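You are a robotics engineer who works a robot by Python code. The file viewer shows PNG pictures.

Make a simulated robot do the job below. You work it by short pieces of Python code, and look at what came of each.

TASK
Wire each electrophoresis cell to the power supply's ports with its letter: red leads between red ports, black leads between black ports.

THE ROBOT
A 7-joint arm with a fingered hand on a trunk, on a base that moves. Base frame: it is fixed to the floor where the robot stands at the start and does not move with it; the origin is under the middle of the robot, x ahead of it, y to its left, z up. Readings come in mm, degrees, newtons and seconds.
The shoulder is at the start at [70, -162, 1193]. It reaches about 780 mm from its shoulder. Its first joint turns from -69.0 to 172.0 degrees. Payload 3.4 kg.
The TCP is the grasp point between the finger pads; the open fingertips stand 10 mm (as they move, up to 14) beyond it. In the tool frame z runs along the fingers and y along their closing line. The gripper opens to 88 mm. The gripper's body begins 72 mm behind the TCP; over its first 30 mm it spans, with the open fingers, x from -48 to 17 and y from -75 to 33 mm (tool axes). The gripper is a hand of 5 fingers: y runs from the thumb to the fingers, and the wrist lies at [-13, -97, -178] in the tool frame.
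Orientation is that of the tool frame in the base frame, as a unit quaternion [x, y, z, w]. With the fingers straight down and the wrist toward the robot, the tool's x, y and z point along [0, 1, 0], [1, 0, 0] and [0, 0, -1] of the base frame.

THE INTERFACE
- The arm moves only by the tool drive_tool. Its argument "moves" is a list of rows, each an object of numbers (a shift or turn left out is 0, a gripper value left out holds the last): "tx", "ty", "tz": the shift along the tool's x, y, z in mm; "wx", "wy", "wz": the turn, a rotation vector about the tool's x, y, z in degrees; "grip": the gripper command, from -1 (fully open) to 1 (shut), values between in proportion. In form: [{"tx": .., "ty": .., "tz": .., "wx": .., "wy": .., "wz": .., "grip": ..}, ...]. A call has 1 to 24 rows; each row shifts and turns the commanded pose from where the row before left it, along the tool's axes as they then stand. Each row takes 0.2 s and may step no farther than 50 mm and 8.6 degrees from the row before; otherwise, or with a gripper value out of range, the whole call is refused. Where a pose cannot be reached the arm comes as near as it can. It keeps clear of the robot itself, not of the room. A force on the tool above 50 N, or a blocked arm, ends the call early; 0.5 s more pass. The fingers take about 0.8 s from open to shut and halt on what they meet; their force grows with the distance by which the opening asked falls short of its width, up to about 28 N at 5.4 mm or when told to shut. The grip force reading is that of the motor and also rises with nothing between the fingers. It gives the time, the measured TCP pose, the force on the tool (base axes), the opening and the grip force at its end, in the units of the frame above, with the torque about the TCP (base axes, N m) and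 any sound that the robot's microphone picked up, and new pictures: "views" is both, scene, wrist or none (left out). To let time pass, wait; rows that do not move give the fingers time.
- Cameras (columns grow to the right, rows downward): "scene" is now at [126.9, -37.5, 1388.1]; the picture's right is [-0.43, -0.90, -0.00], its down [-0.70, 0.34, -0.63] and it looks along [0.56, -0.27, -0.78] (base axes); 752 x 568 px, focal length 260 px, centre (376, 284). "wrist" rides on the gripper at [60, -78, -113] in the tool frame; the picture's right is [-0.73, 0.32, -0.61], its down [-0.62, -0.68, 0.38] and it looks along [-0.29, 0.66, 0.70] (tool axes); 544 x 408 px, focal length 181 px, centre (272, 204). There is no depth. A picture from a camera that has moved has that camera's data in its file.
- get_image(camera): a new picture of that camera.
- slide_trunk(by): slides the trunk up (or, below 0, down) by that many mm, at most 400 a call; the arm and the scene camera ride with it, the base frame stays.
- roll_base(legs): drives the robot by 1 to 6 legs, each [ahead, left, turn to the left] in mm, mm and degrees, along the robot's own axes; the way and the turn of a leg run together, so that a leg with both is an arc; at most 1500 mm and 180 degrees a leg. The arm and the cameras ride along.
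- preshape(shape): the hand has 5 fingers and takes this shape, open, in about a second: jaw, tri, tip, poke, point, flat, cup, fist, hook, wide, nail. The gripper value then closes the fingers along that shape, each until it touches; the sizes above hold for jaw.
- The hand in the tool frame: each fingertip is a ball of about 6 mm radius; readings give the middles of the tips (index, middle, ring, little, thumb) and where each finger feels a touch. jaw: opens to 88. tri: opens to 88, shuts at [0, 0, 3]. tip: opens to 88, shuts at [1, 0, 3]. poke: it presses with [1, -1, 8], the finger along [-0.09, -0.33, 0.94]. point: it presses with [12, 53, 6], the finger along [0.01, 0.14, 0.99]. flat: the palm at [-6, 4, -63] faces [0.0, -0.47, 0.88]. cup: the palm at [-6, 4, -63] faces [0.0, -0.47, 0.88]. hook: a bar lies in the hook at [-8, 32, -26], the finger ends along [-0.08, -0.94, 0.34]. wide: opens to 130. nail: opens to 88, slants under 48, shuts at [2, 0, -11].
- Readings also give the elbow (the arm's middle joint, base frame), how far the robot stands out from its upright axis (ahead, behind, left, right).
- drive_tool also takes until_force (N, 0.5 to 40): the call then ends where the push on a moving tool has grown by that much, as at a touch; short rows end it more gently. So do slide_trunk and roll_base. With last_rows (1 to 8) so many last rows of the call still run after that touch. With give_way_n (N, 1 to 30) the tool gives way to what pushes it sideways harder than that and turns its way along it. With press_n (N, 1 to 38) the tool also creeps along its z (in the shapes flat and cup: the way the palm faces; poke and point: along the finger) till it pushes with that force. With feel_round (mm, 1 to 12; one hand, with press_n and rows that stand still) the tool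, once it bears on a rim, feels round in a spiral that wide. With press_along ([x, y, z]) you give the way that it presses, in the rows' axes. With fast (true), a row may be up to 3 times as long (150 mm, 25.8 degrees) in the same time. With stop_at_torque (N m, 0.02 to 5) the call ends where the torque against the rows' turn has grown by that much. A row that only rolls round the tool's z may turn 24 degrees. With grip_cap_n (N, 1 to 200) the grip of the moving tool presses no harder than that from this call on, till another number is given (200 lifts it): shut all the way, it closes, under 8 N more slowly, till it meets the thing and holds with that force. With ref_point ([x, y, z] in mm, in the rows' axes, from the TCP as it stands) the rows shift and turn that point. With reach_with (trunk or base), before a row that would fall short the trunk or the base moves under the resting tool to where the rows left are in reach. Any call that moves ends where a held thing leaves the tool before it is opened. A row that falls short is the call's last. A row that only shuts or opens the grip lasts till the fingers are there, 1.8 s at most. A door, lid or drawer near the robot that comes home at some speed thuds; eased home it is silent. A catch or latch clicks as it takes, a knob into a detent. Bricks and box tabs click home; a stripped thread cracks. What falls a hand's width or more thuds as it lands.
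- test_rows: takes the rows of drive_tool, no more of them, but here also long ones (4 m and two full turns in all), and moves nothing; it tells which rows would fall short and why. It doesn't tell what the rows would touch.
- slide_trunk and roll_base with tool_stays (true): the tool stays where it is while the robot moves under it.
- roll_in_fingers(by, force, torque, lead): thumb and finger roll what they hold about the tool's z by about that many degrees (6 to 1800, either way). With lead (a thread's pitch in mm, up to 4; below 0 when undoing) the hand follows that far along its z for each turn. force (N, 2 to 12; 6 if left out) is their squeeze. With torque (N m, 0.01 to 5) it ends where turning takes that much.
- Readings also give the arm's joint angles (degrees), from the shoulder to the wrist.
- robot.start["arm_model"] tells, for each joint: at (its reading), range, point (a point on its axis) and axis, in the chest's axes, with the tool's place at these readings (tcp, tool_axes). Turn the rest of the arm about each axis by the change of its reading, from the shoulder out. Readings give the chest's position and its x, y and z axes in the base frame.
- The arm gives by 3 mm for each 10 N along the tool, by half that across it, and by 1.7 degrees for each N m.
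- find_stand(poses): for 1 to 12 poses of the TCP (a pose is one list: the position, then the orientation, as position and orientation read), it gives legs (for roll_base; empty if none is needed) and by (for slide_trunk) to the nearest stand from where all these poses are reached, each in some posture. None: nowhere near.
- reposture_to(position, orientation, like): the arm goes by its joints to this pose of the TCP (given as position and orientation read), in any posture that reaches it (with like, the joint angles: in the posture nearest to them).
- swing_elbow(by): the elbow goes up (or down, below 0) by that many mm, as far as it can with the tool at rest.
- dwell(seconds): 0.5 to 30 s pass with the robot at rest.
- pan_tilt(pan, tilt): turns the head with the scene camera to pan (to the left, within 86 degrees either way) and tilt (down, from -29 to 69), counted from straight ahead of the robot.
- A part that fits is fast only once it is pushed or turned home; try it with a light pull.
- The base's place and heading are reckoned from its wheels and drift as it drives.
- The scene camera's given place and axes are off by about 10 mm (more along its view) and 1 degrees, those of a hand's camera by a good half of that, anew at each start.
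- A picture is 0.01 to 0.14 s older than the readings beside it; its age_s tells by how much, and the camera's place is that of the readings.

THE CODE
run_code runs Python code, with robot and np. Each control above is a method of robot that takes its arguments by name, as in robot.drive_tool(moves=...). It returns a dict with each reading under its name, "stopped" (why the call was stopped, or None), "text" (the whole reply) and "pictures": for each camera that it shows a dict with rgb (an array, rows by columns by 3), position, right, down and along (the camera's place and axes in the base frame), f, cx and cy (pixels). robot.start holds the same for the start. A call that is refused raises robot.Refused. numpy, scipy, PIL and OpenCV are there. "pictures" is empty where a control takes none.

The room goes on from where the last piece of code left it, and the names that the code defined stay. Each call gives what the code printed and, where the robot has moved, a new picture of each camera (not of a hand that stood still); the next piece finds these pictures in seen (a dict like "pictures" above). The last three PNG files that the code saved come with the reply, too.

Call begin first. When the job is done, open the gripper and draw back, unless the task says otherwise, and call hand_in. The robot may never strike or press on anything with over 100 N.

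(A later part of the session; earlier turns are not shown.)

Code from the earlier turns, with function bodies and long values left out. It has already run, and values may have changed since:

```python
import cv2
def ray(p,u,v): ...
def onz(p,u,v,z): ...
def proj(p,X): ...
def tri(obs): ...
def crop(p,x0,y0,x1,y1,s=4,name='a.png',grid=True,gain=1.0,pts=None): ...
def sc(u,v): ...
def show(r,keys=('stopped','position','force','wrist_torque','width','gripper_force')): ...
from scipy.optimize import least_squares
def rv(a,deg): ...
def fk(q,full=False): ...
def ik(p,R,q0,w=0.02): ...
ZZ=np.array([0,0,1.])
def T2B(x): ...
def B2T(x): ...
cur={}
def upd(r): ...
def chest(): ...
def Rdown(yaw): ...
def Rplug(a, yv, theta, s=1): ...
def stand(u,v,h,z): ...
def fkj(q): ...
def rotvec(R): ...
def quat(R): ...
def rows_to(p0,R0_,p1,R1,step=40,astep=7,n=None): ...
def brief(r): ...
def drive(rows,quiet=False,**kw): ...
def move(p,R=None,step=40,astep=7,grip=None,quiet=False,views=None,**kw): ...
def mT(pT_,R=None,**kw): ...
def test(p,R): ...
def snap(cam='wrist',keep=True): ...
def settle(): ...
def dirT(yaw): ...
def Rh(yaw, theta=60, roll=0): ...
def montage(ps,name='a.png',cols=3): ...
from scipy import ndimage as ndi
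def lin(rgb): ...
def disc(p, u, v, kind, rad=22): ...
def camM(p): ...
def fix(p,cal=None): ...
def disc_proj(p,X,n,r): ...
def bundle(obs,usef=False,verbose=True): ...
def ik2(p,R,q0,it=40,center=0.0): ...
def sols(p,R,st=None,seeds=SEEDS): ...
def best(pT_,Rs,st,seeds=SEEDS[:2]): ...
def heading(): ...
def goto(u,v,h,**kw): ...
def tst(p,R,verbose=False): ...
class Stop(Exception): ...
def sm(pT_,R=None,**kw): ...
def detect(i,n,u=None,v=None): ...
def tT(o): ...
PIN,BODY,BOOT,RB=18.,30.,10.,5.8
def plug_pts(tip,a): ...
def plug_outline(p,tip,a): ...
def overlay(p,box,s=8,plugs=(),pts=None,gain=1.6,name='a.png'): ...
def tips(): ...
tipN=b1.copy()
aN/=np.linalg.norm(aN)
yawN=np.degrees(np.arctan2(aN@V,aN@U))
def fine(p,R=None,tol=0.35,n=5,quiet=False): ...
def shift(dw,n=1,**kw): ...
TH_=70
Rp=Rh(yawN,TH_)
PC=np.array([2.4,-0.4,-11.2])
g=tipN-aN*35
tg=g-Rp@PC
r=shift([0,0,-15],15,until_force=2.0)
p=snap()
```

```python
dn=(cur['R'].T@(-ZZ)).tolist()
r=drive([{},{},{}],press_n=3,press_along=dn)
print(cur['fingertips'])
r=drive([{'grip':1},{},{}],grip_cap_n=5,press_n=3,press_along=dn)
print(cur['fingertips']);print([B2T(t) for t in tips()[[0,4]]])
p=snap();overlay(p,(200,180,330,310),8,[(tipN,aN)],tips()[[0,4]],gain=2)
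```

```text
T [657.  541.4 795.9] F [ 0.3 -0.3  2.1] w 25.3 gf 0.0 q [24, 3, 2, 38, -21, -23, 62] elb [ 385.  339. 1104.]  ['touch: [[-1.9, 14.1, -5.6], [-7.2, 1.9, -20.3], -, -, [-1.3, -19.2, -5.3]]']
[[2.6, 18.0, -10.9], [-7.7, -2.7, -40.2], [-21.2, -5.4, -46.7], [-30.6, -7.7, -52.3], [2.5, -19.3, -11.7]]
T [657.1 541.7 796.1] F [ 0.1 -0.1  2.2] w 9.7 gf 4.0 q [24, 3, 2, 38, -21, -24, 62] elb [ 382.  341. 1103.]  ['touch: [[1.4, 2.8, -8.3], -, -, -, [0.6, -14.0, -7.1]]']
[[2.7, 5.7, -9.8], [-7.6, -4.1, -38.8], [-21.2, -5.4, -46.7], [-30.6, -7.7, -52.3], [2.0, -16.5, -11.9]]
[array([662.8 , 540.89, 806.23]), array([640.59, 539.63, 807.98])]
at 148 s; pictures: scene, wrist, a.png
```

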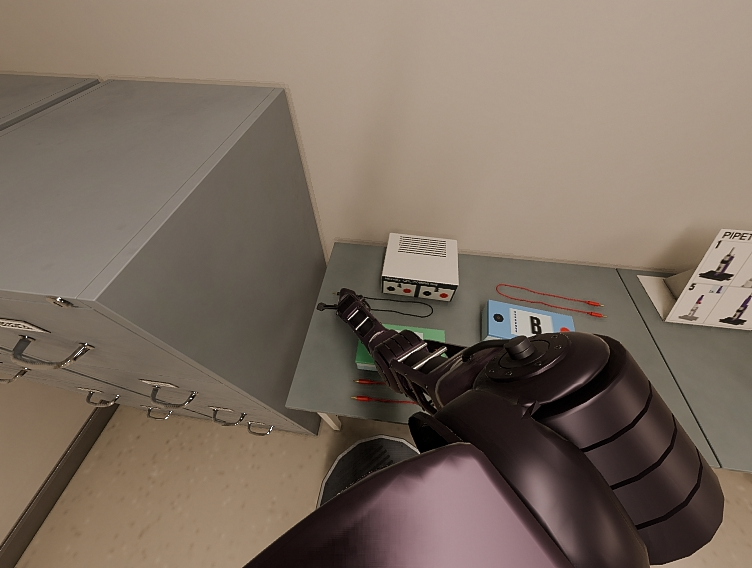

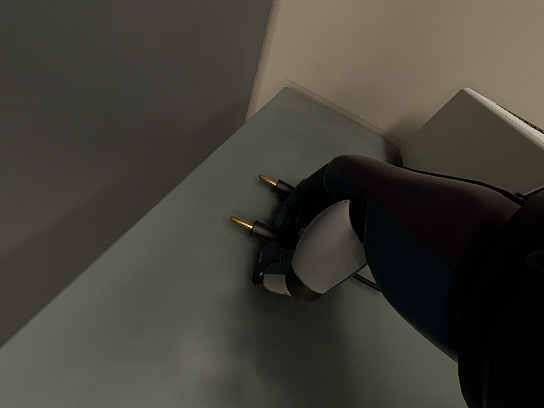

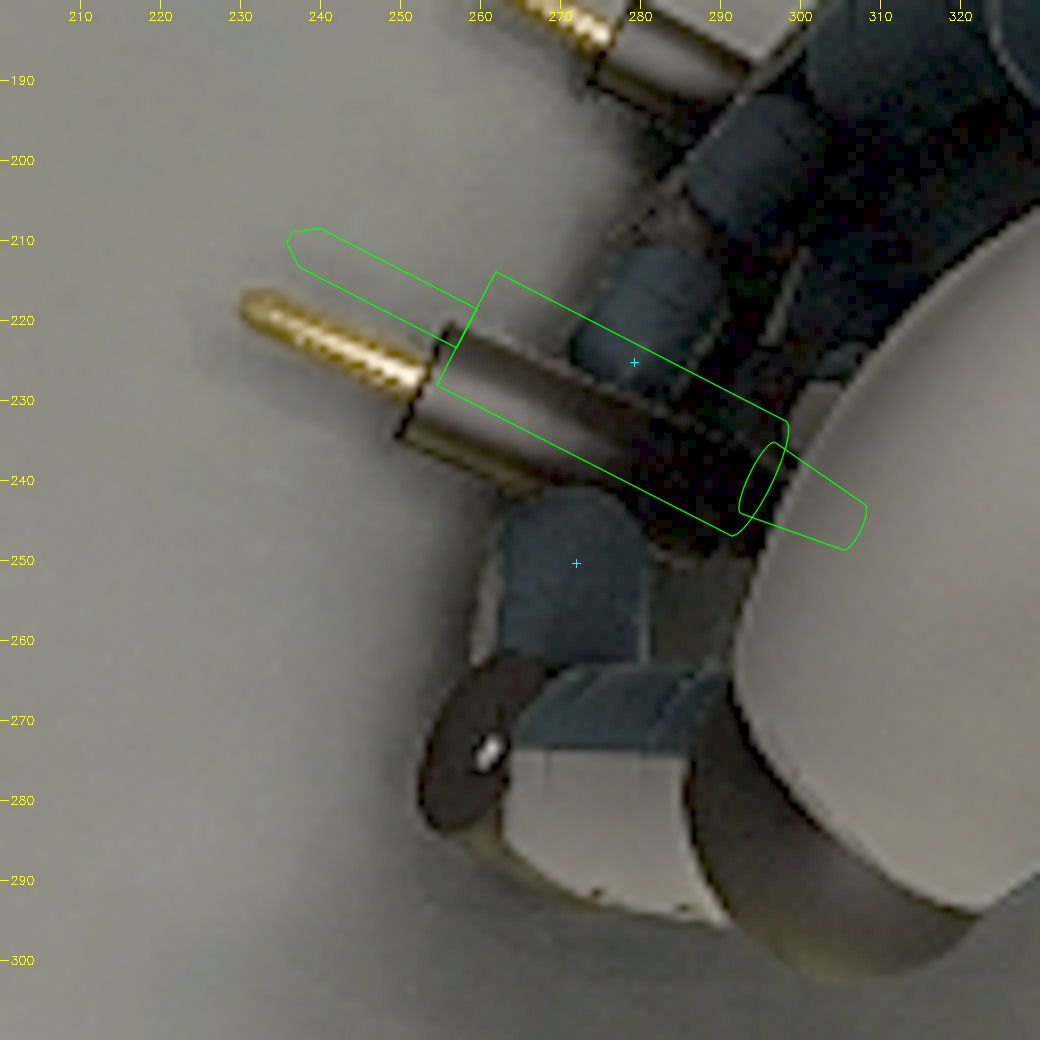

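```python
r=shift([0,0,12],2);settle();print(cur['fingertips'])
ims=[]
def hc(p,box=(215,195,305,275),s=6,**k): return overlay(p,box,s,name=None,gain=2,**k)
ims.append(hc(snap(),pts=tips()[[0,4]]))
for cap in (8,12,16):
    r=drive([{'grip':1},{},{},{},{}],grip_cap_n=cap);print(cur['fingertips'])
    ims.append(hc(snap(),pts=tips()[[0,4]]))
montage(ims,cols=2)
```

```text
T [658.4 542.4 807.7] F [-0.5  0.3  0.7] w 5.5 gf 3.2 q [22, 3, 2, 45, -18, -28, 60] elb [ 379.  331. 1102.]  ['touch: [[2.9, 2.8, -10.1], -, -, -, [2.4, -8.7, -11.6]]']
[[3.4, 7.2, -9.6], [-7.4, -3.3, -44.8], [-20.7, -4.7, -50.8], [-31.5, -6.1, -55.7], [2.7, -14.5, -12.3]]
T [658.2 542.4 807.8] F [ 0.1  0.1 -0.2] w 5.5 gf 3.5 q [22, 3, 2, 45, -17, -28, 60] elb [ 379.  329. 1095.]  ['touch: [[2.6, 3.1, -9.5], -, -, -, [2.1, -9.4, -11.1]]']
[[3.4, 7.2, -9.6], [-6.2, -1.7, -45.9], [-20.7, -4.7, -50.8], [-31.5, -6.1, -55.7], [2.7, -14.5, -12.3]]
T [658.2 542.4 807.8] F [ 0.  -0.3 -0.1] w 5.1 gf 5.7 q [22, 3, 2, 45, -17, -28, 60] elb [ 379.  329. 1095.]  ['touch: [[2.9, 2.5, -8.7], -, -, -, [1.5, -8.4, -10.8]]']
[[2.8, 5.8, -9.9], [-6.7, -2.0, -47.9], [-21.0, -5.3, -53.6], [-31.6, -6.7, -57.8], [1.9, -13.7, -10.8]]
T [658.1 542.3 807.8] F [ 0.1 -0.1  0.2] w 5.4 gf 7.4 q [22, 3, 2, 45, -17, -28, 60] elb [ 379.  329. 1095.]  ['touch: [[3.0, 2.4, -9.5], -, -, -, [1.8, -10.6, -11.0]]']
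[[3.5, 5.5, -10.0], [-7.2, -0.9, -48.3], [-21.0, -3.7, -55.3], [-30.7, -5.8, -58.9], [1.9, -13.7, -10.8]]
at 153 s; pictures: scene, wrist, a.png
```

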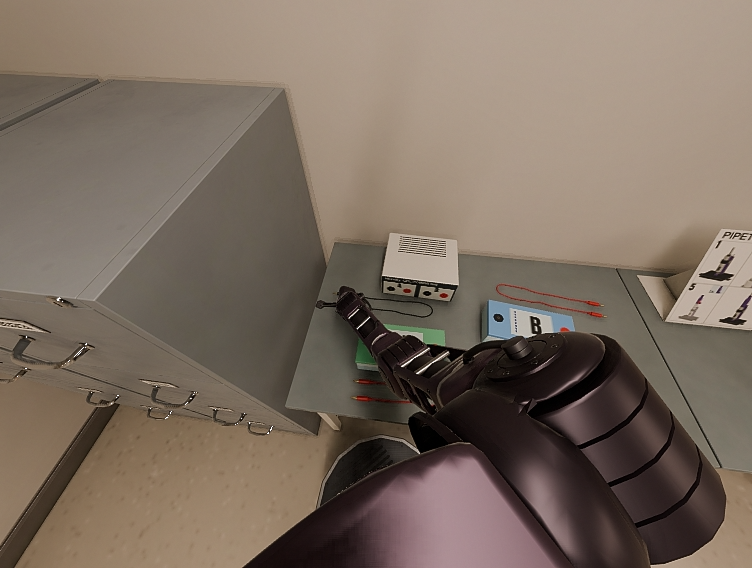

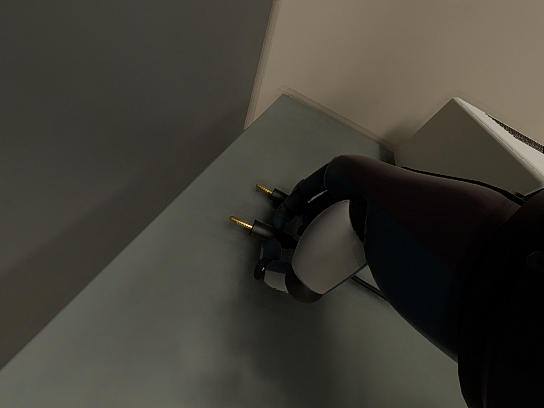

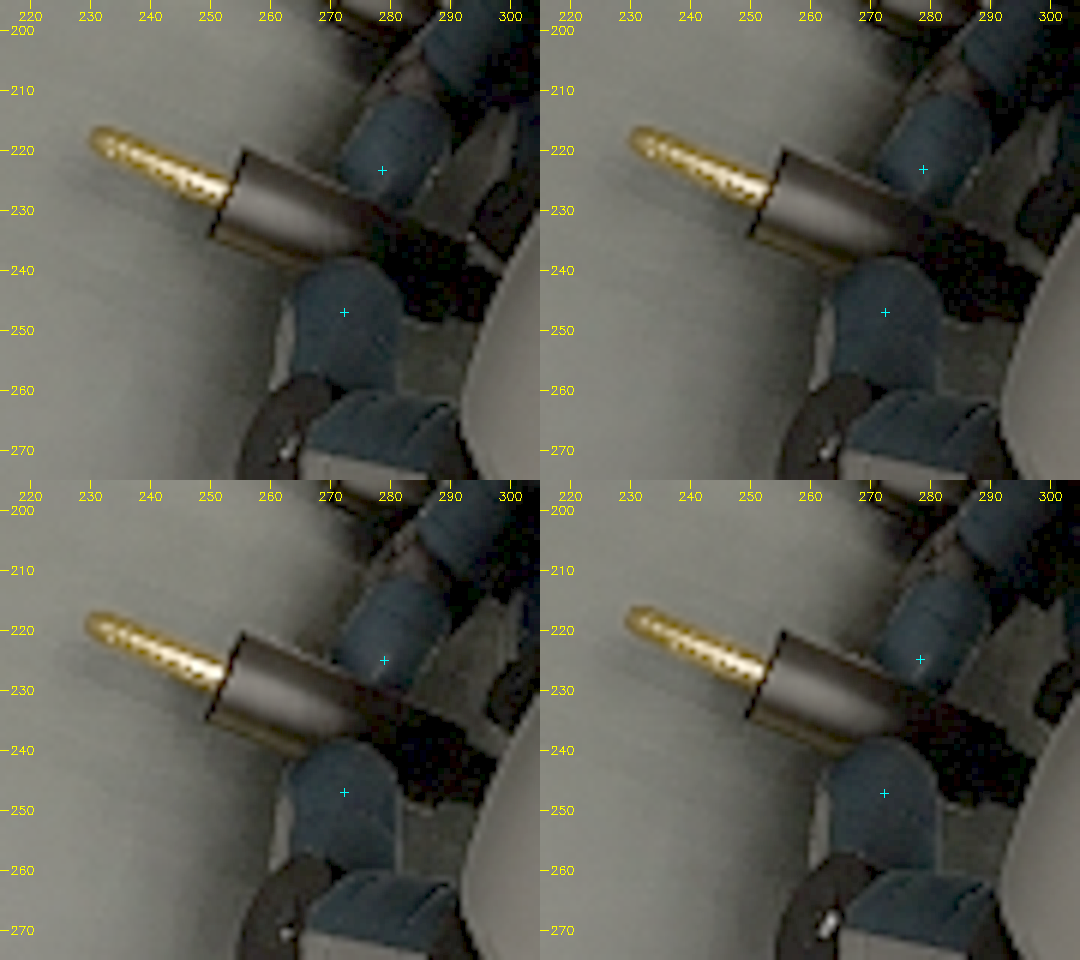

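```python
ims=[]
for cap in (22,28,40):
    r=drive([{'grip':1},{},{},{},{}],grip_cap_n=cap);print(cur['fingertips'])
    ims.append(hc(snap(),pts=tips()[[0,4]]))
r=upd(robot.dwell(seconds=3));brief(r);ims.append(hc(snap(),pts=tips()[[0,4]]))
montage(ims,cols=2)
```

```text
T [658.2 542.4 807.8] F [-0.1 -0.1  0.2] w 4.2 gf 9.5 q [22, 3, 2, 45, -17, -28, 60] elb [ 379.  329. 1095.]  ['touch: [[3.2, 1.6, -9.5], -, -, -, [2.2, -8.8, -11.1]]']
[[2.7, 4.7, -9.5], [-7.3, -1.4, -50.8], [-21.0, -3.7, -55.3], [-30.7, -5.8, -58.9], [2.4, -12.9, -11.6]]
T [658.1 542.3 807.8] F [-0.  -0.1 -0.1] w 4.0 gf 12.7 q [22, 3, 2, 45, -17, -28, 60] elb [ 379.  329. 1095.]  ['touch: [[3.8, 1.4, -10.3], -, -, -, [1.8, -9.8, -9.6]]']
[[4.3, 5.1, -10.3], [-7.3, -1.4, -50.8], [-21.0, -3.7, -55.3], [-30.7, -5.8, -58.9], [0.8, -12.8, -11.4]]
T [658.1 542.3 807.8] F [ 0.1  0.3 -0.4] w 4.0 gf 12.9 q [22, 3, 2, 45, -17, -28, 60] elb [ 379.  329. 1095.]  ['touch: [[3.8, 2.1, -9.7], -, -, -, [2.1, -9.5, -10.2]]']
[[4.3, 5.1, -10.3], [-7.3, -1.4, -50.8], [-21.0, -3.7, -55.3], [-30.7, -5.8, -58.9], [0.8, -12.8, -11.4]]
T [658.1 542.3 807.8] F [-0.1 -0.  -0.2] w 2.5 gf 12.8 q [22, 3, 2, 45, -17, -28, 60] elb [ 379.  329. 1095.]  ['touch: [[3.5, 1.9, -9.6], -, -, -, [3.0, -9.2, -9.7]]']
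at 159 s; pictures: scene, wrist, a.png
```

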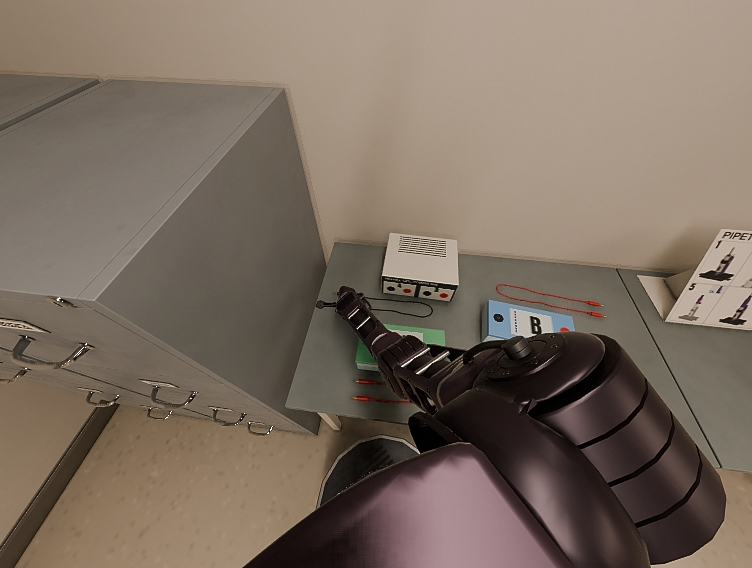

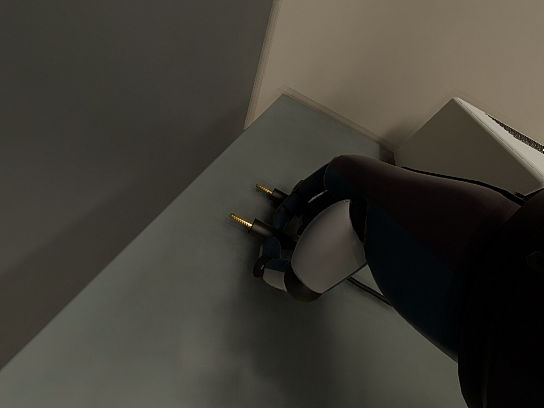

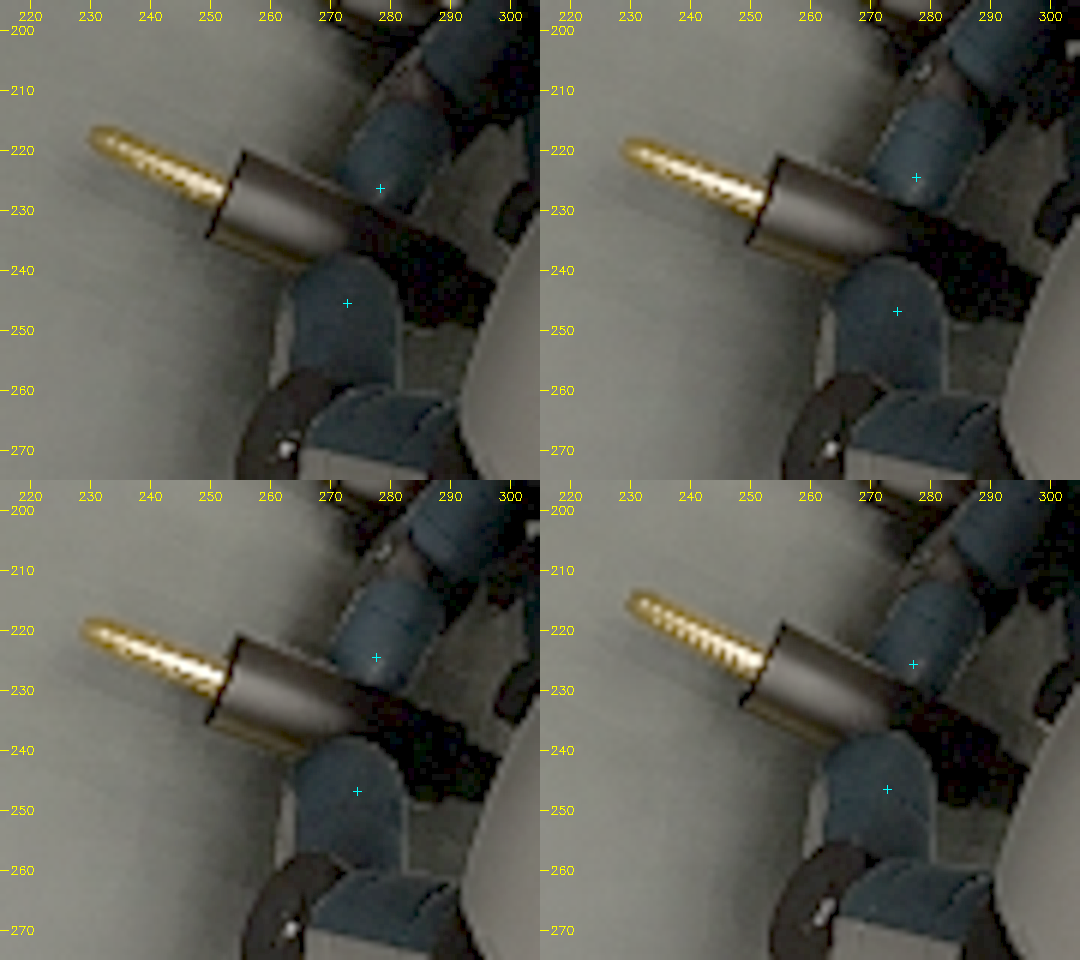

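```python
ims=[]
r=drive([{'grip':1},{},{},{},{}],grip_cap_n=20);ims.append(hc(snap(),pts=tips()[[0,4]]))
for i in range(3):
    r=upd(robot.dwell(seconds=4));brief(r);ims.append(hc(snap(),pts=tips()[[0,4]]))
montage(ims,cols=2)
```

```text
T [658.1 542.4 807.8] F [-0.  -0.2 -0.3] w 3.6 gf 9.4 q [22, 3, 2, 45, -17, -28, 60] elb [ 379.  329. 1095.]  ['touch: [[3.2, 2.7, -9.3], -, -, -, [3.5, -9.8, -9.6]]']
T [658.1 542.4 807.8] F [-0.1 -0.1 -0.1] w 3.3 gf 9.2 q [22, 3, 2, 45, -17, -28, 60] elb [ 379.  329. 1095.]  ['touch: [[3.3, 1.9, -8.9], -, -, -, [1.8, -10.3, -10.8]]']
T [658.1 542.4 807.8] F [ 0.  -0.  -0.2] w 3.3 gf 9.2 q [22, 3, 2, 45, -17, -28, 60] elb [ 379.  329. 1095.]  ['touch: [[3.5, 2.8, -9.4], -, -, -, [1.8, -10.5, -10.6]]']
T [658.2 542.4 807.8] F [ 0.  -0.2 -0.2] w 3.2 gf 8.9 q [22, 3, 2, 45, -17, -28, 60] elb [ 379.  329. 1095.]  ['touch: [[1.6, 2.2, -9.2], -, -, -, [0.6, -10.8, -9.9]]']
at 172 s; pictures: scene, wrist, a.png
```

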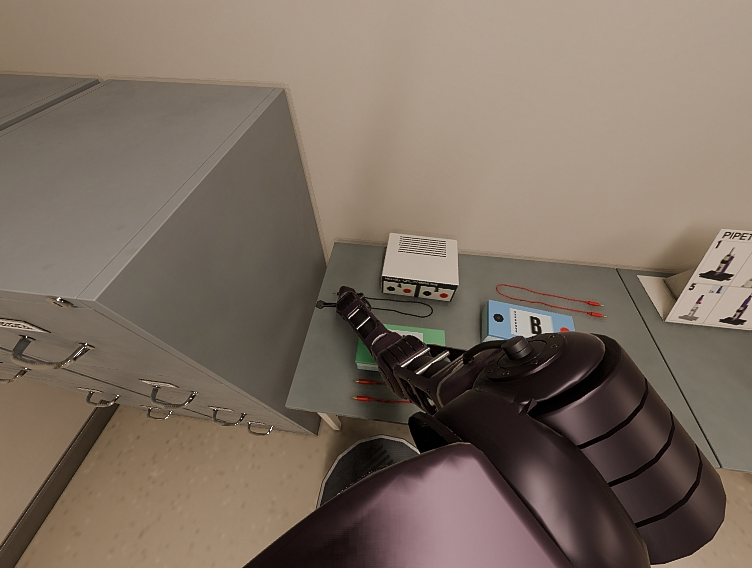

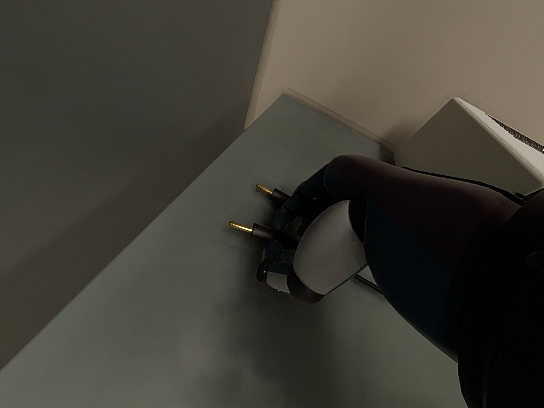

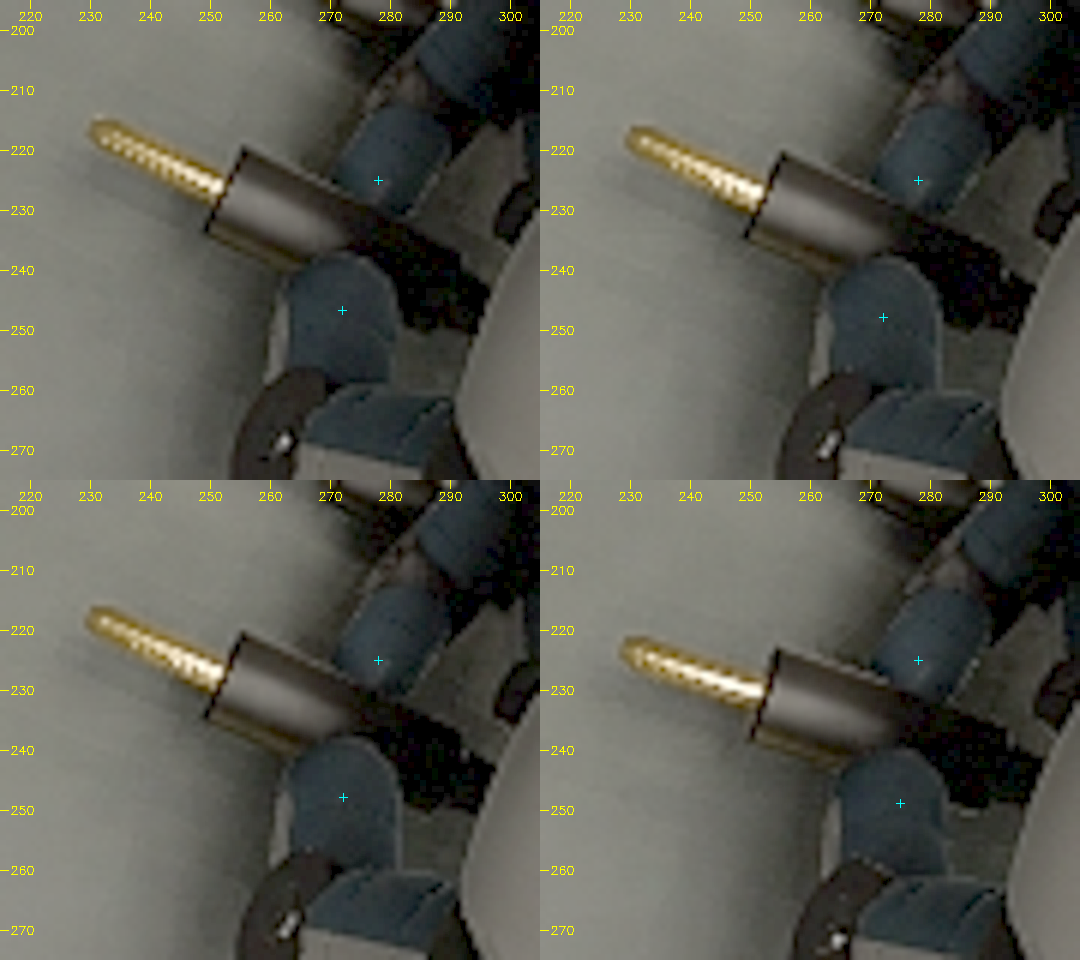

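```python
def pinfit(p,box=(215,195,275,255),k=6,thr=0.4):
    x0,y0,x1,y1=box
    c=cv2.resize(p['rgb'][y0:y1,x0:x1].astype(float),None,fx=k,fy=k,interpolation=cv2.INTER_CUBIC)
    Y=np.minimum(c[...,0],c[...,1]*1.25)-c[...,2]
    Y=np.where(c[...,0]>=c[...,1]*0.98,Y,np.minimum(Y,np.median(Y)))
    bg=np.median(Y);hi=np.percentile(Y,99)
    m=ndi.binary_fill_holes(ndi.binary_closing(Y>bg+thr*(hi-bg),iterations=4));lab,n=ndi.label(m)
    i=np.argmax(ndi.sum(m,lab,range(1,n+1)))+1
    yy,xx=np.nonzero(lab==i);P=np.c_[(xx+.5)/k+x0,(yy+.5)/k+y0];mu=P.mean(0)
    w,vv=np.linalg.eigh(np.cov(P.T));d=vv[:,1]*(-1 if vv[0,1]>0 else 1);s_=(P-mu)@d
    return mu+d*s_.max(),mu+d*s_.min(),np.degrees(np.arctan2(-d[1],-d[0]))
def track(n=8,dt=1):
    out=[]
    for i in range(n):
        r=upd(robot.dwell(seconds=dt));t,b,a_=pinfit(snap(keep=False));out.append(np.r_[t,a_,r['gripper_force'],r['width']])
    print(np.array(out).T.round(1))
track()
drive([{'grip':1},{},{}],grip_cap_n=200);track()
```

```text
[[228.6 228.7 229.  228.9 228.9 229.  225.7 227.4]
 [221.4 221.3 220.2 220.  220.  220.1 221.3 215.6]
 [ 20.3  20.4  21.9  21.8  21.8  21.7  16.7  25.3]
 [  9.4   9.3   9.3   8.4   9.    9.2   8.8   9.1]
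 [  2.9   2.9   3.2   3.3   3.3   3.3   3.4   2.8]]
T [658.1 542.3 807.8] F [-0.  -0.2 -0.1] w 3.1 gf 12.5 q [22, 3, 2, 45, -17, -28, 60] elb [ 379.  329. 1095.]  ['touch: [[3.8, 2.3, -8.4], -, -, -, [3.7, -9.2, -10.3]]']
[[232.4 231.6 229.1 229.1 230.4 230.5 230.3 230.3]
 [210.  212.1 216.5 216.5 214.3 214.4 214.3 214.3]
 [ 33.3  30.7  24.7  24.7  28.8  28.7  28.8  28.7]
 [ 12.9  12.6  12.7  12.6  12.3  12.7  13.2  12.6]
 [  2.8   2.8   2.8   2.8   2.9   2.9   2.9   2.9]]
at 190 s; pictures: scene, wrist
```

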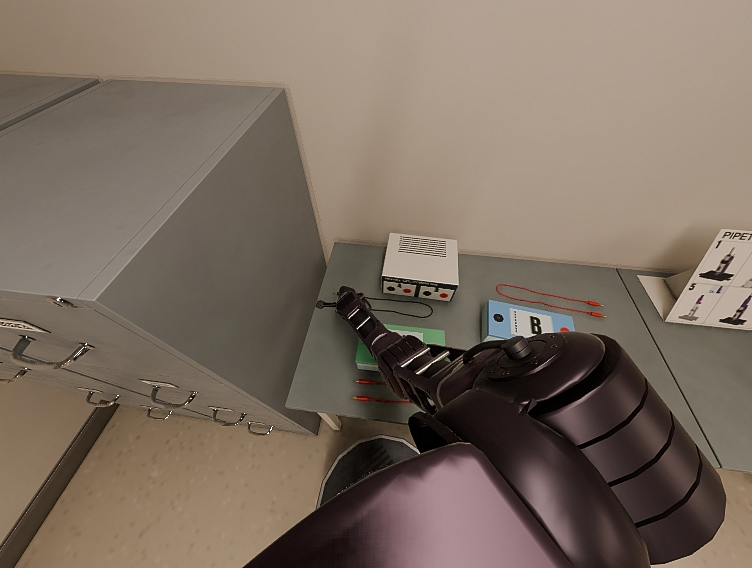

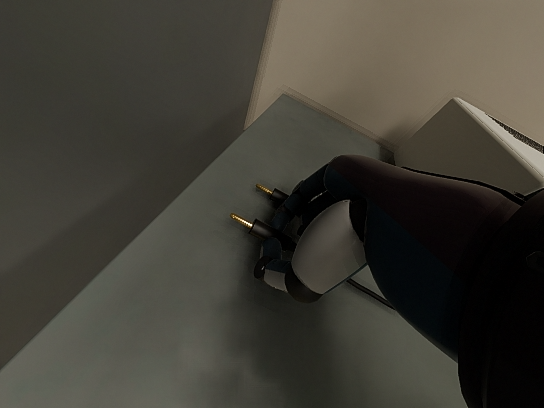

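```python
drive([{'grip':1},{},{}],grip_cap_n=10);track(12)
drive([{'grip':0.93},{},{}],grip_cap_n=200);track(12)
```

```text
T [658.2 542.4 807.8] F [ 0.  -0.4 -0. ] w 2.5 gf 5.1 q [22, 3, 2, 45, -17, -28, 60] elb [ 379.  329. 1095.]  ['touch: [[1.9, 2.1, -8.7], -, -, -, [2.2, -9.6, -9.7]]']
[[230.3 230.3 229.5 229.5 230.1 230.1 230.1 230.  229.6 229.6 229.6 229.6]
 [214.9 214.9 218.  218.  216.9 216.4 216.5 217.4 219.1 219.1 219.  218.4]
 [ 28.   28.1  24.9  25.1  25.8  26.2  26.1  24.9  23.1  23.2  23.2  24.4]
 [  4.5   4.4   4.3   5.    4.2   4.2   4.5   4.3   4.6   4.6   4.4   4.9]
 [  3.2   3.2   3.6   3.6   3.9   3.9   3.9   3.8   3.8   3.8   3.6   3.5]]
T [658.1 542.4 807.8] F [ 0.2  0.1 -0.2] w 3.9 gf 0.0 q [22, 3, 2, 45, -17, -28, 60] elb [ 379.  329. 1095.]  ['touch: [[2.3, 2.6, -8.0], -, -, -, [1.4, -8.9, -9.1]]']
[[229.6 229.4 228.9 229.1 229.2 229.2 229.8 228.9 229.9 229.3 229.4 229. ]
 [218.8 218.2 219.8 218.5 218.5 219.6 218.4 218.9 217.6 218.8 218.5 218.9]
 [ 24.1  24.5  23.2  24.6  24.5  23.   23.7  24.6  25.4  23.8  24.5  24.3]
 [  0.1   0.2   0.    0.1   0.1   0.1   0.1   0.1   0.1   0.1   0.    0.1]
 [  3.6   3.6   3.3   3.3   3.3   3.2   4.1   2.1   3.8   3.3   3.1   2.6]]
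at 216 s; pictures: scene, wrist
```

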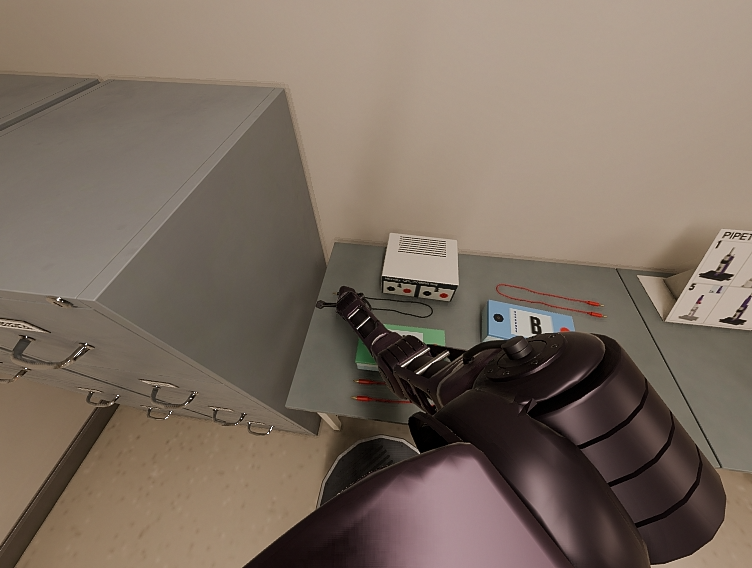

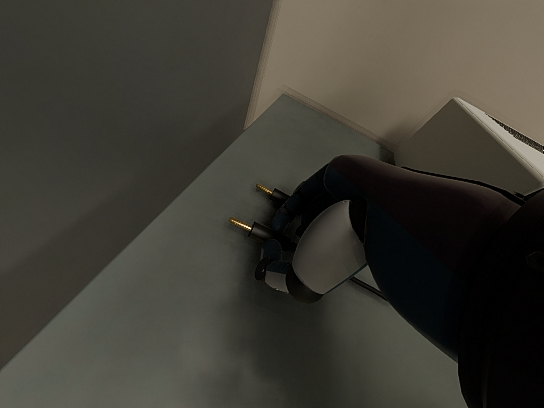

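```python
drive([{'grip':0.96},{},{}]);track(10)
drive([{'grip':0.98},{},{}]);track(10)
p=snap();overlay(p,(215,195,305,275),10,pts=tips()[[0,4]],gain=2)
```

```text
T [658.1 542.3 807.8] F [ 0.2 -0.2  0. ] w 3.9 gf 12.2 q [22, 3, 2, 45, -17, -28, 60] elb [ 379.  329. 1095.]  ['touch: [[3.2, 3.9, -8.1], -, -, -, [4.4, -7.7, -8.0]]']
[[231.9 231.3 232.3 232.5 231.  232.6 231.4 231.5 228.7 229.3]
 [212.7 211.9 210.6 209.8 211.4 210.9 211.9 213.9 215.9 215.3]
 [ 29.4  29.9  32.5  33.2  30.9  32.6  30.5  29.7  25.7  27.6]
 [ 10.8  11.1   8.    8.5  10.5  10.1  10.5   8.2   9.7   7.8]
 [  4.2   3.5   3.5   3.6   3.8   3.5   3.5   3.3   3.3   3.4]]
T [658.1 542.3 807.8] F [ 0.1 -0.1  0.2] w 0.1 gf 27.8 q [22, 3, 2, 45, -17, -28, 60] elb [ 379.  329. 1095.] stopped in row 3: the held thing left the tool; the commanded pose is now the measured one ['stopped in row 3: the held thing left the tool; the commanded pose is now the measured one']
[[231.  231.  230.9 231.  231.  231.1 231.  230.9 231.  231. ]
 [210.8 210.8 210.7 210.8 210.7 210.9 210.8 210.8 210.8 210.8]
 [ 28.6  28.6  28.6  28.5  28.7  28.4  28.5  28.3  28.5  28.3]
 [ 28.3  27.9  27.9  28.8  28.   28.   27.7  27.9  27.9  27.9]
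 [  0.1   0.1   0.1   0.1   0.1   0.1   0.1   0.1   0.1   0.1]]
at 243 s; pictures: scene, wrist, a.png
```

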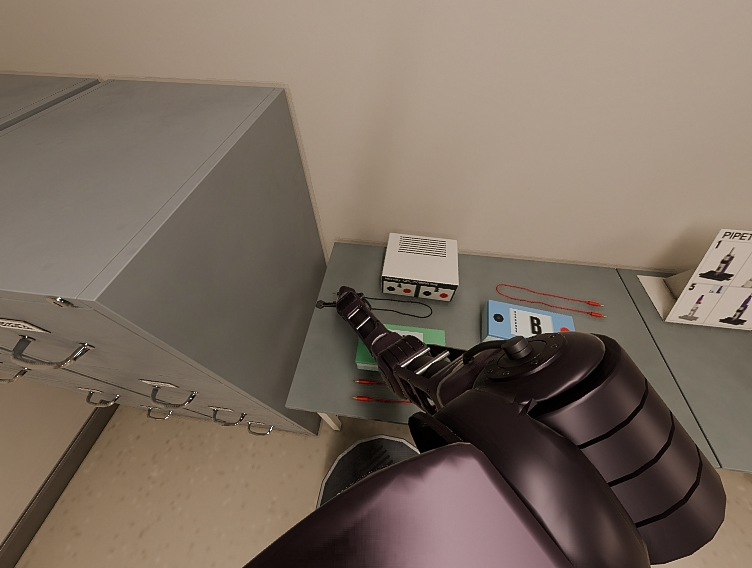

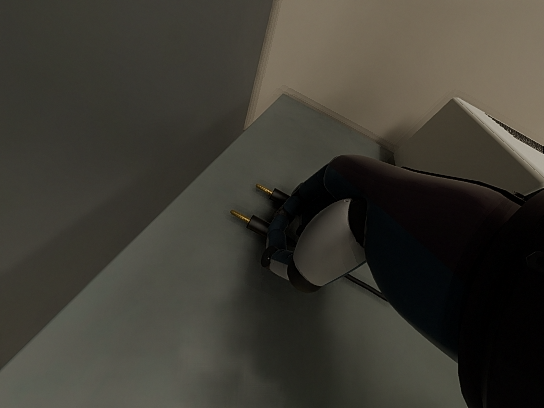

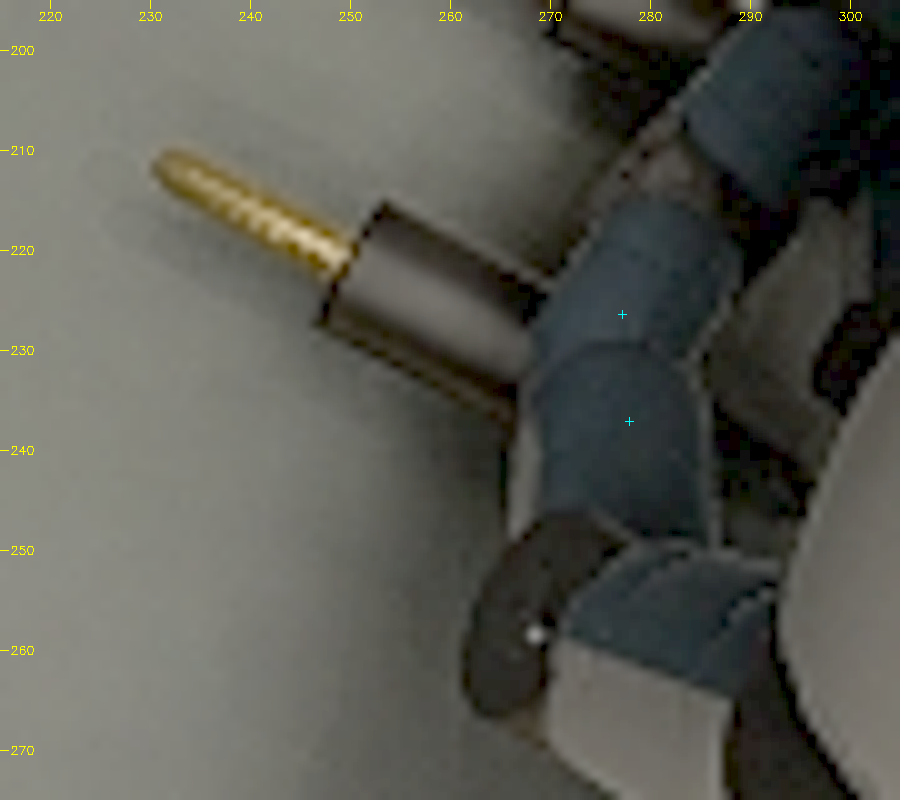

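```python
drive([{'grip':0.5},{}])
shift([0,0,45],3)
r=upd(robot.preshape(shape='tri'));drive([{'grip':0.4},{}])
def samp(im,P):
    return np.stack([ndi.map_coordinates(im[...,c],[P[...,1]-.5,P[...,0]-.5],order=1,mode='nearest') for c in range(im.shape[2])],-1)
def model_edges(q,tip,a,blen=28,pinlen=(3,16.5)):
    # silhouette points (3D), kind
    P=[];K=[];cam=q['position']
    def side(s_,r_,k):
        c=tip-a*s_;w=cam-c;w=w-a*(w@a);D=np.linalg.norm(w);w/=D;n=np.cross(a,w)
        for sg in (1,-1):
            P.append(c+r_*(sg*n*np.sqrt(1-(r_/D)**2)+w*r_/D));K.append((k,sg*n))
    for s_ in np.linspace(*pinlen,7): side(s_,2.0,'pin')
    for s_ in np.linspace(PIN+1.5,PIN+blen,max(3,int(blen/2))): side(s_,RB,'body')
    c=tip-a*PIN;w=cam-c;front=(w@a)>0;w=w-a*(w@a);w/=np.linalg.norm(w);n=np.cross(a,w)
    for t in (-.85,-.7,-.55,.55,.7,.85):
        P.append(c+RB*(t*n+(-1 if front else 1)*np.sqrt(1-t*t)*w));K.append(('face',a))
    for t in range(3): P.append(tip-a*0.2);K.append(('tip',a))
    return np.array(P),K
def fitplug(ps,x0,par,prior=None,blen=28,ranges=(4,2.5,1.5,1.2),pinlen=(3,16.5),verbose=True):
    qs=[fix(p) for p in ps];x=np.array(x0,float)
    for rg in ranges:
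        tip,a=par(x);data=[]
        for p,q in zip(ps,qs):
            im=ndi.gaussian_filter(255*(p['rgb']/255.)**0.7,(0.5,0.5,0))
            P,K=model_edges(q,tip,a,blen,pinlen);uv=proj(q,P)
            N=proj(q,P+0.3*np.array([k[1] for k in K]))-uv
            ax=proj(q,P+0.3*a)-uv;ax/=np.linalg.norm(ax,axis=1)[:,None]
            isside=np.array([k[0] in('pin','body') for k in K])
            N=np.where(isside[:,None],N-ax*(N*ax).sum(1)[:,None],N);N/=np.linalg.norm(N,axis=1)[:,None]
            t=np.arange(-rg-.5,rg+.51,.1);prof=samp(im,uv[:,None]+N[:,None]*t[None,:,None])
            tg=np.zeros(len(P));wt=np.zeros(len(P))
            for i,(k,_) in enumerate(K):
                pr=prof[i]
                if k in('pin','tip'): sig=np.minimum(pr[:,0],pr[:,1]*1.25)-pr[:,2];gr=-(sig[10:]-sig[:-10])
                elif par.col=='r': sig=pr[:,0]-pr[:,1];gr=-(sig[10:]-sig[:-10])
                else: sig=pr.mean(1);gr=(sig[10:]-sig[:-10])
                tt=t[5:-5];j=np.argmax(gr*np.exp(-.5*(tt/rg/1.2)**2));
                if 0<j<len(tt)-1 and gr[j]>4: tg[i]=tt[j];wt[i]=min(1,gr[j]/15)
            data.append((q,uv+N*tg[:,None],N,wt))
        def f(x):
            tip,a=par(x);res=[]
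            for q,tgt,N,wt in data:
                P,K=model_edges(q,tip,a,blen,pinlen);res.append(((proj(q,P)-tgt)*N).sum(1)*wt/0.35)
            if prior: res.append(prior(x))
            return np.concatenate(res)
        s=least_squares(f,x,loss='cauchy',f_scale=1.5,diff_step=None);x=s.x
    if verbose: print('fit rms px',round(float(np.median(np.abs(s.fun)))*.35,2),'n',[int((d[3]>0).sum()) for d in data])
    return x
def ontable(p,tip_uv,back_uv,col,blen=28,z=805.8,ps=None):
    q=fix(p);t=B2T(onz(q,*tip_uv,z));b=B2T(onz(q,*back_uv,z))
    def par(x): return T2B((x[0],x[1],z)),dirT(x[2])
    par.col=col
    x=fitplug(ps or [p],[t[0],t[1],np.degrees(np.arctan2(t[1]-b[1],t[0]-b[0]))],par,blen=blen)
    print('plug tip',x[:2],'yaw',round(x[2],1));return par(x)+(x[2],)
sm(B2T(cur['p'])+[10,-30,10]);settle()
p=snap();crop(p,160,160,320,300,6,'a.png',gain=1.8)
```

```text
T [658.1 542.3 807.8] F [-0.  -0.1 -0. ] w 22.1 gf 0.1 q [22, 3, 2, 45, -17, -28, 60] elb [ 379.  329. 1095.]  
T [656.1 542.1 853.6] F [-0.2  0.4  0.2] w 22.2 gf 0.1 q [17, 6, -3, 64, -11, -42, 58] elb [ 366.  305. 1089.]  
T [656.1 542.2 853.4] F [ 0.2  0.1 -0. ] w 25.5 gf 0.1 q [17, 6, -3, 64, -11, -42, 58] elb [ 366.  305. 1089.]  
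T [666.3 511.5 862.1] F [-0.4  0.9 -0.5] w 25.9 gf 0.0 q [14, 12, -6, 69, -5, -44, 59] elb [ 378.  271. 1086.]  
   err [ 0.2 -0.8 -1.3] [0. 0. 0.]
at 252 s; pictures: scene, wrist, a.png
```

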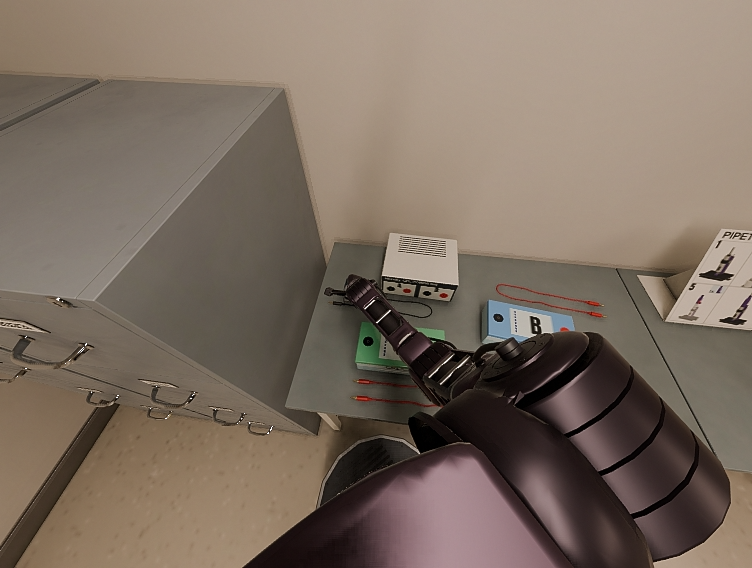

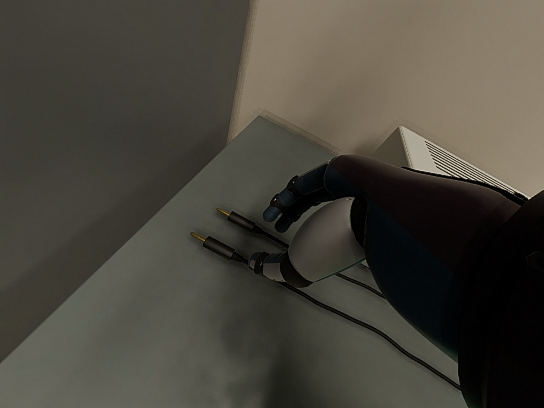

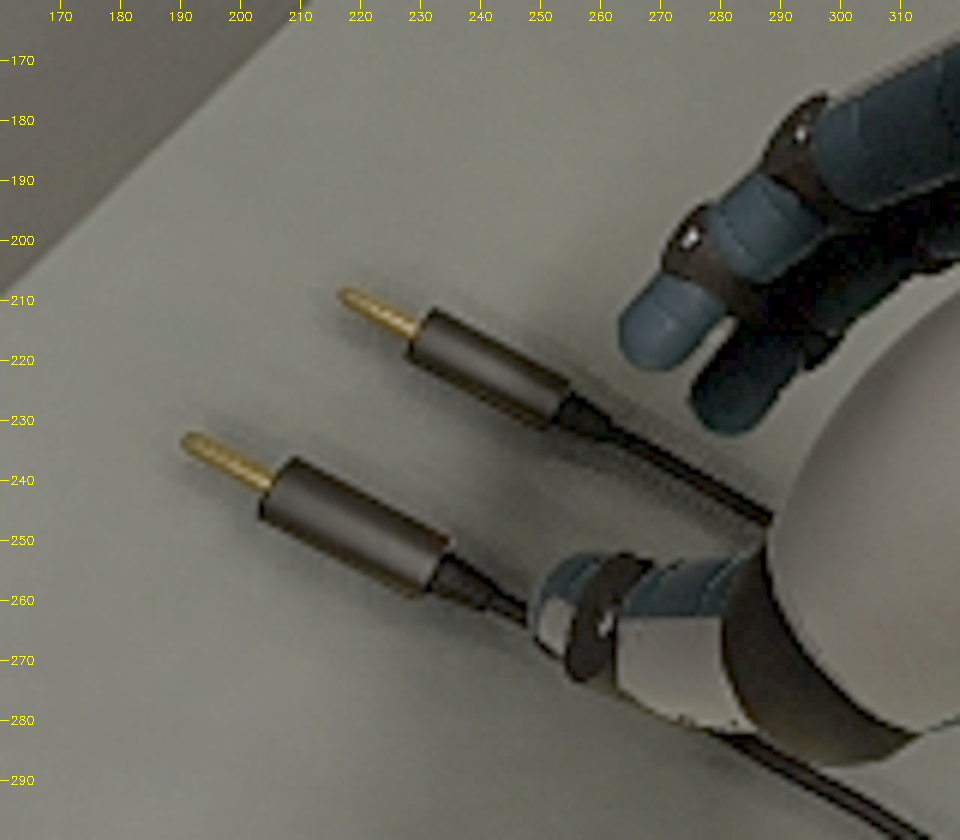

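```python
tN,aN,yN=ontable(p,(190,232.5),(240,259.5),'k');tF,aF,yF=ontable(p,(216,208.5),(261,231.5),'k')
overlay(p,(180,195,280,275),10,[(tN,aN),(tF,aF)],gain=1.8,name='b.png')
Rp=Rh(yN,90);g=tN-aN*34
PC=np.array([0,0,3.])
tg=g-Rp@PC
sm(B2T(tg)+[0,0,25],Rp,grip=0.5);settle()
log=[]
for i in range(5):
    e=tg+[0,0,12]-cur['p'];drive(rows_to(cur['p'],cur['R'],tg+[0,0,12],Rp,20,5)+[{},{}],quiet=True);print(B2T(e),B2T(cur['p']-tg-[0,0,12]))
p=snap();overlay(p,(200,170,330,290),8,[(tN,aN)],tips()[[0,1,4]],gain=1.8);print(cur['fingertips'])
```

```text
fit rms px 0.12 n [51]
plug tip [662.66 580.3 ] yaw 88.5
fit rms px 0.1 n [51]
plug tip [701.24 574.29] yaw 88.6
T [665.  547.8 833.5] F [-0.4  0.7 -0.3] w 21.8 gf 0.1 q [32, 4, -16, 41, -24, -52, 69] elb [ 406.  363. 1126.]  
   err [ 3.2  1.5 -0.3] [-0.   0.2  0.3]
[ -3.1   -1.67 -12.7 ] [-0.88 -1.62  0.7 ]
[ 0.88  1.62 -0.7 ] [-1.15 -0.09 -0.8 ]
[1.15 0.09 0.8 ] [2.2  1.47 0.  ]
[-2.2  -1.47  0.  ] [-1.47 -0.12  0.2 ]
[ 1.47  0.12 -0.2 ] [-0.05 -0.57  2.4 ]
[[7.1, 17.4, 3.8], [-8.1, 17.7, 3.5], [-21.0, -6.2, -47.0], [-30.2, -7.6, -51.5], [0.2, -18.0, 1.5]]
at 257 s; pictures: scene, wrist, b.png, a.png
```

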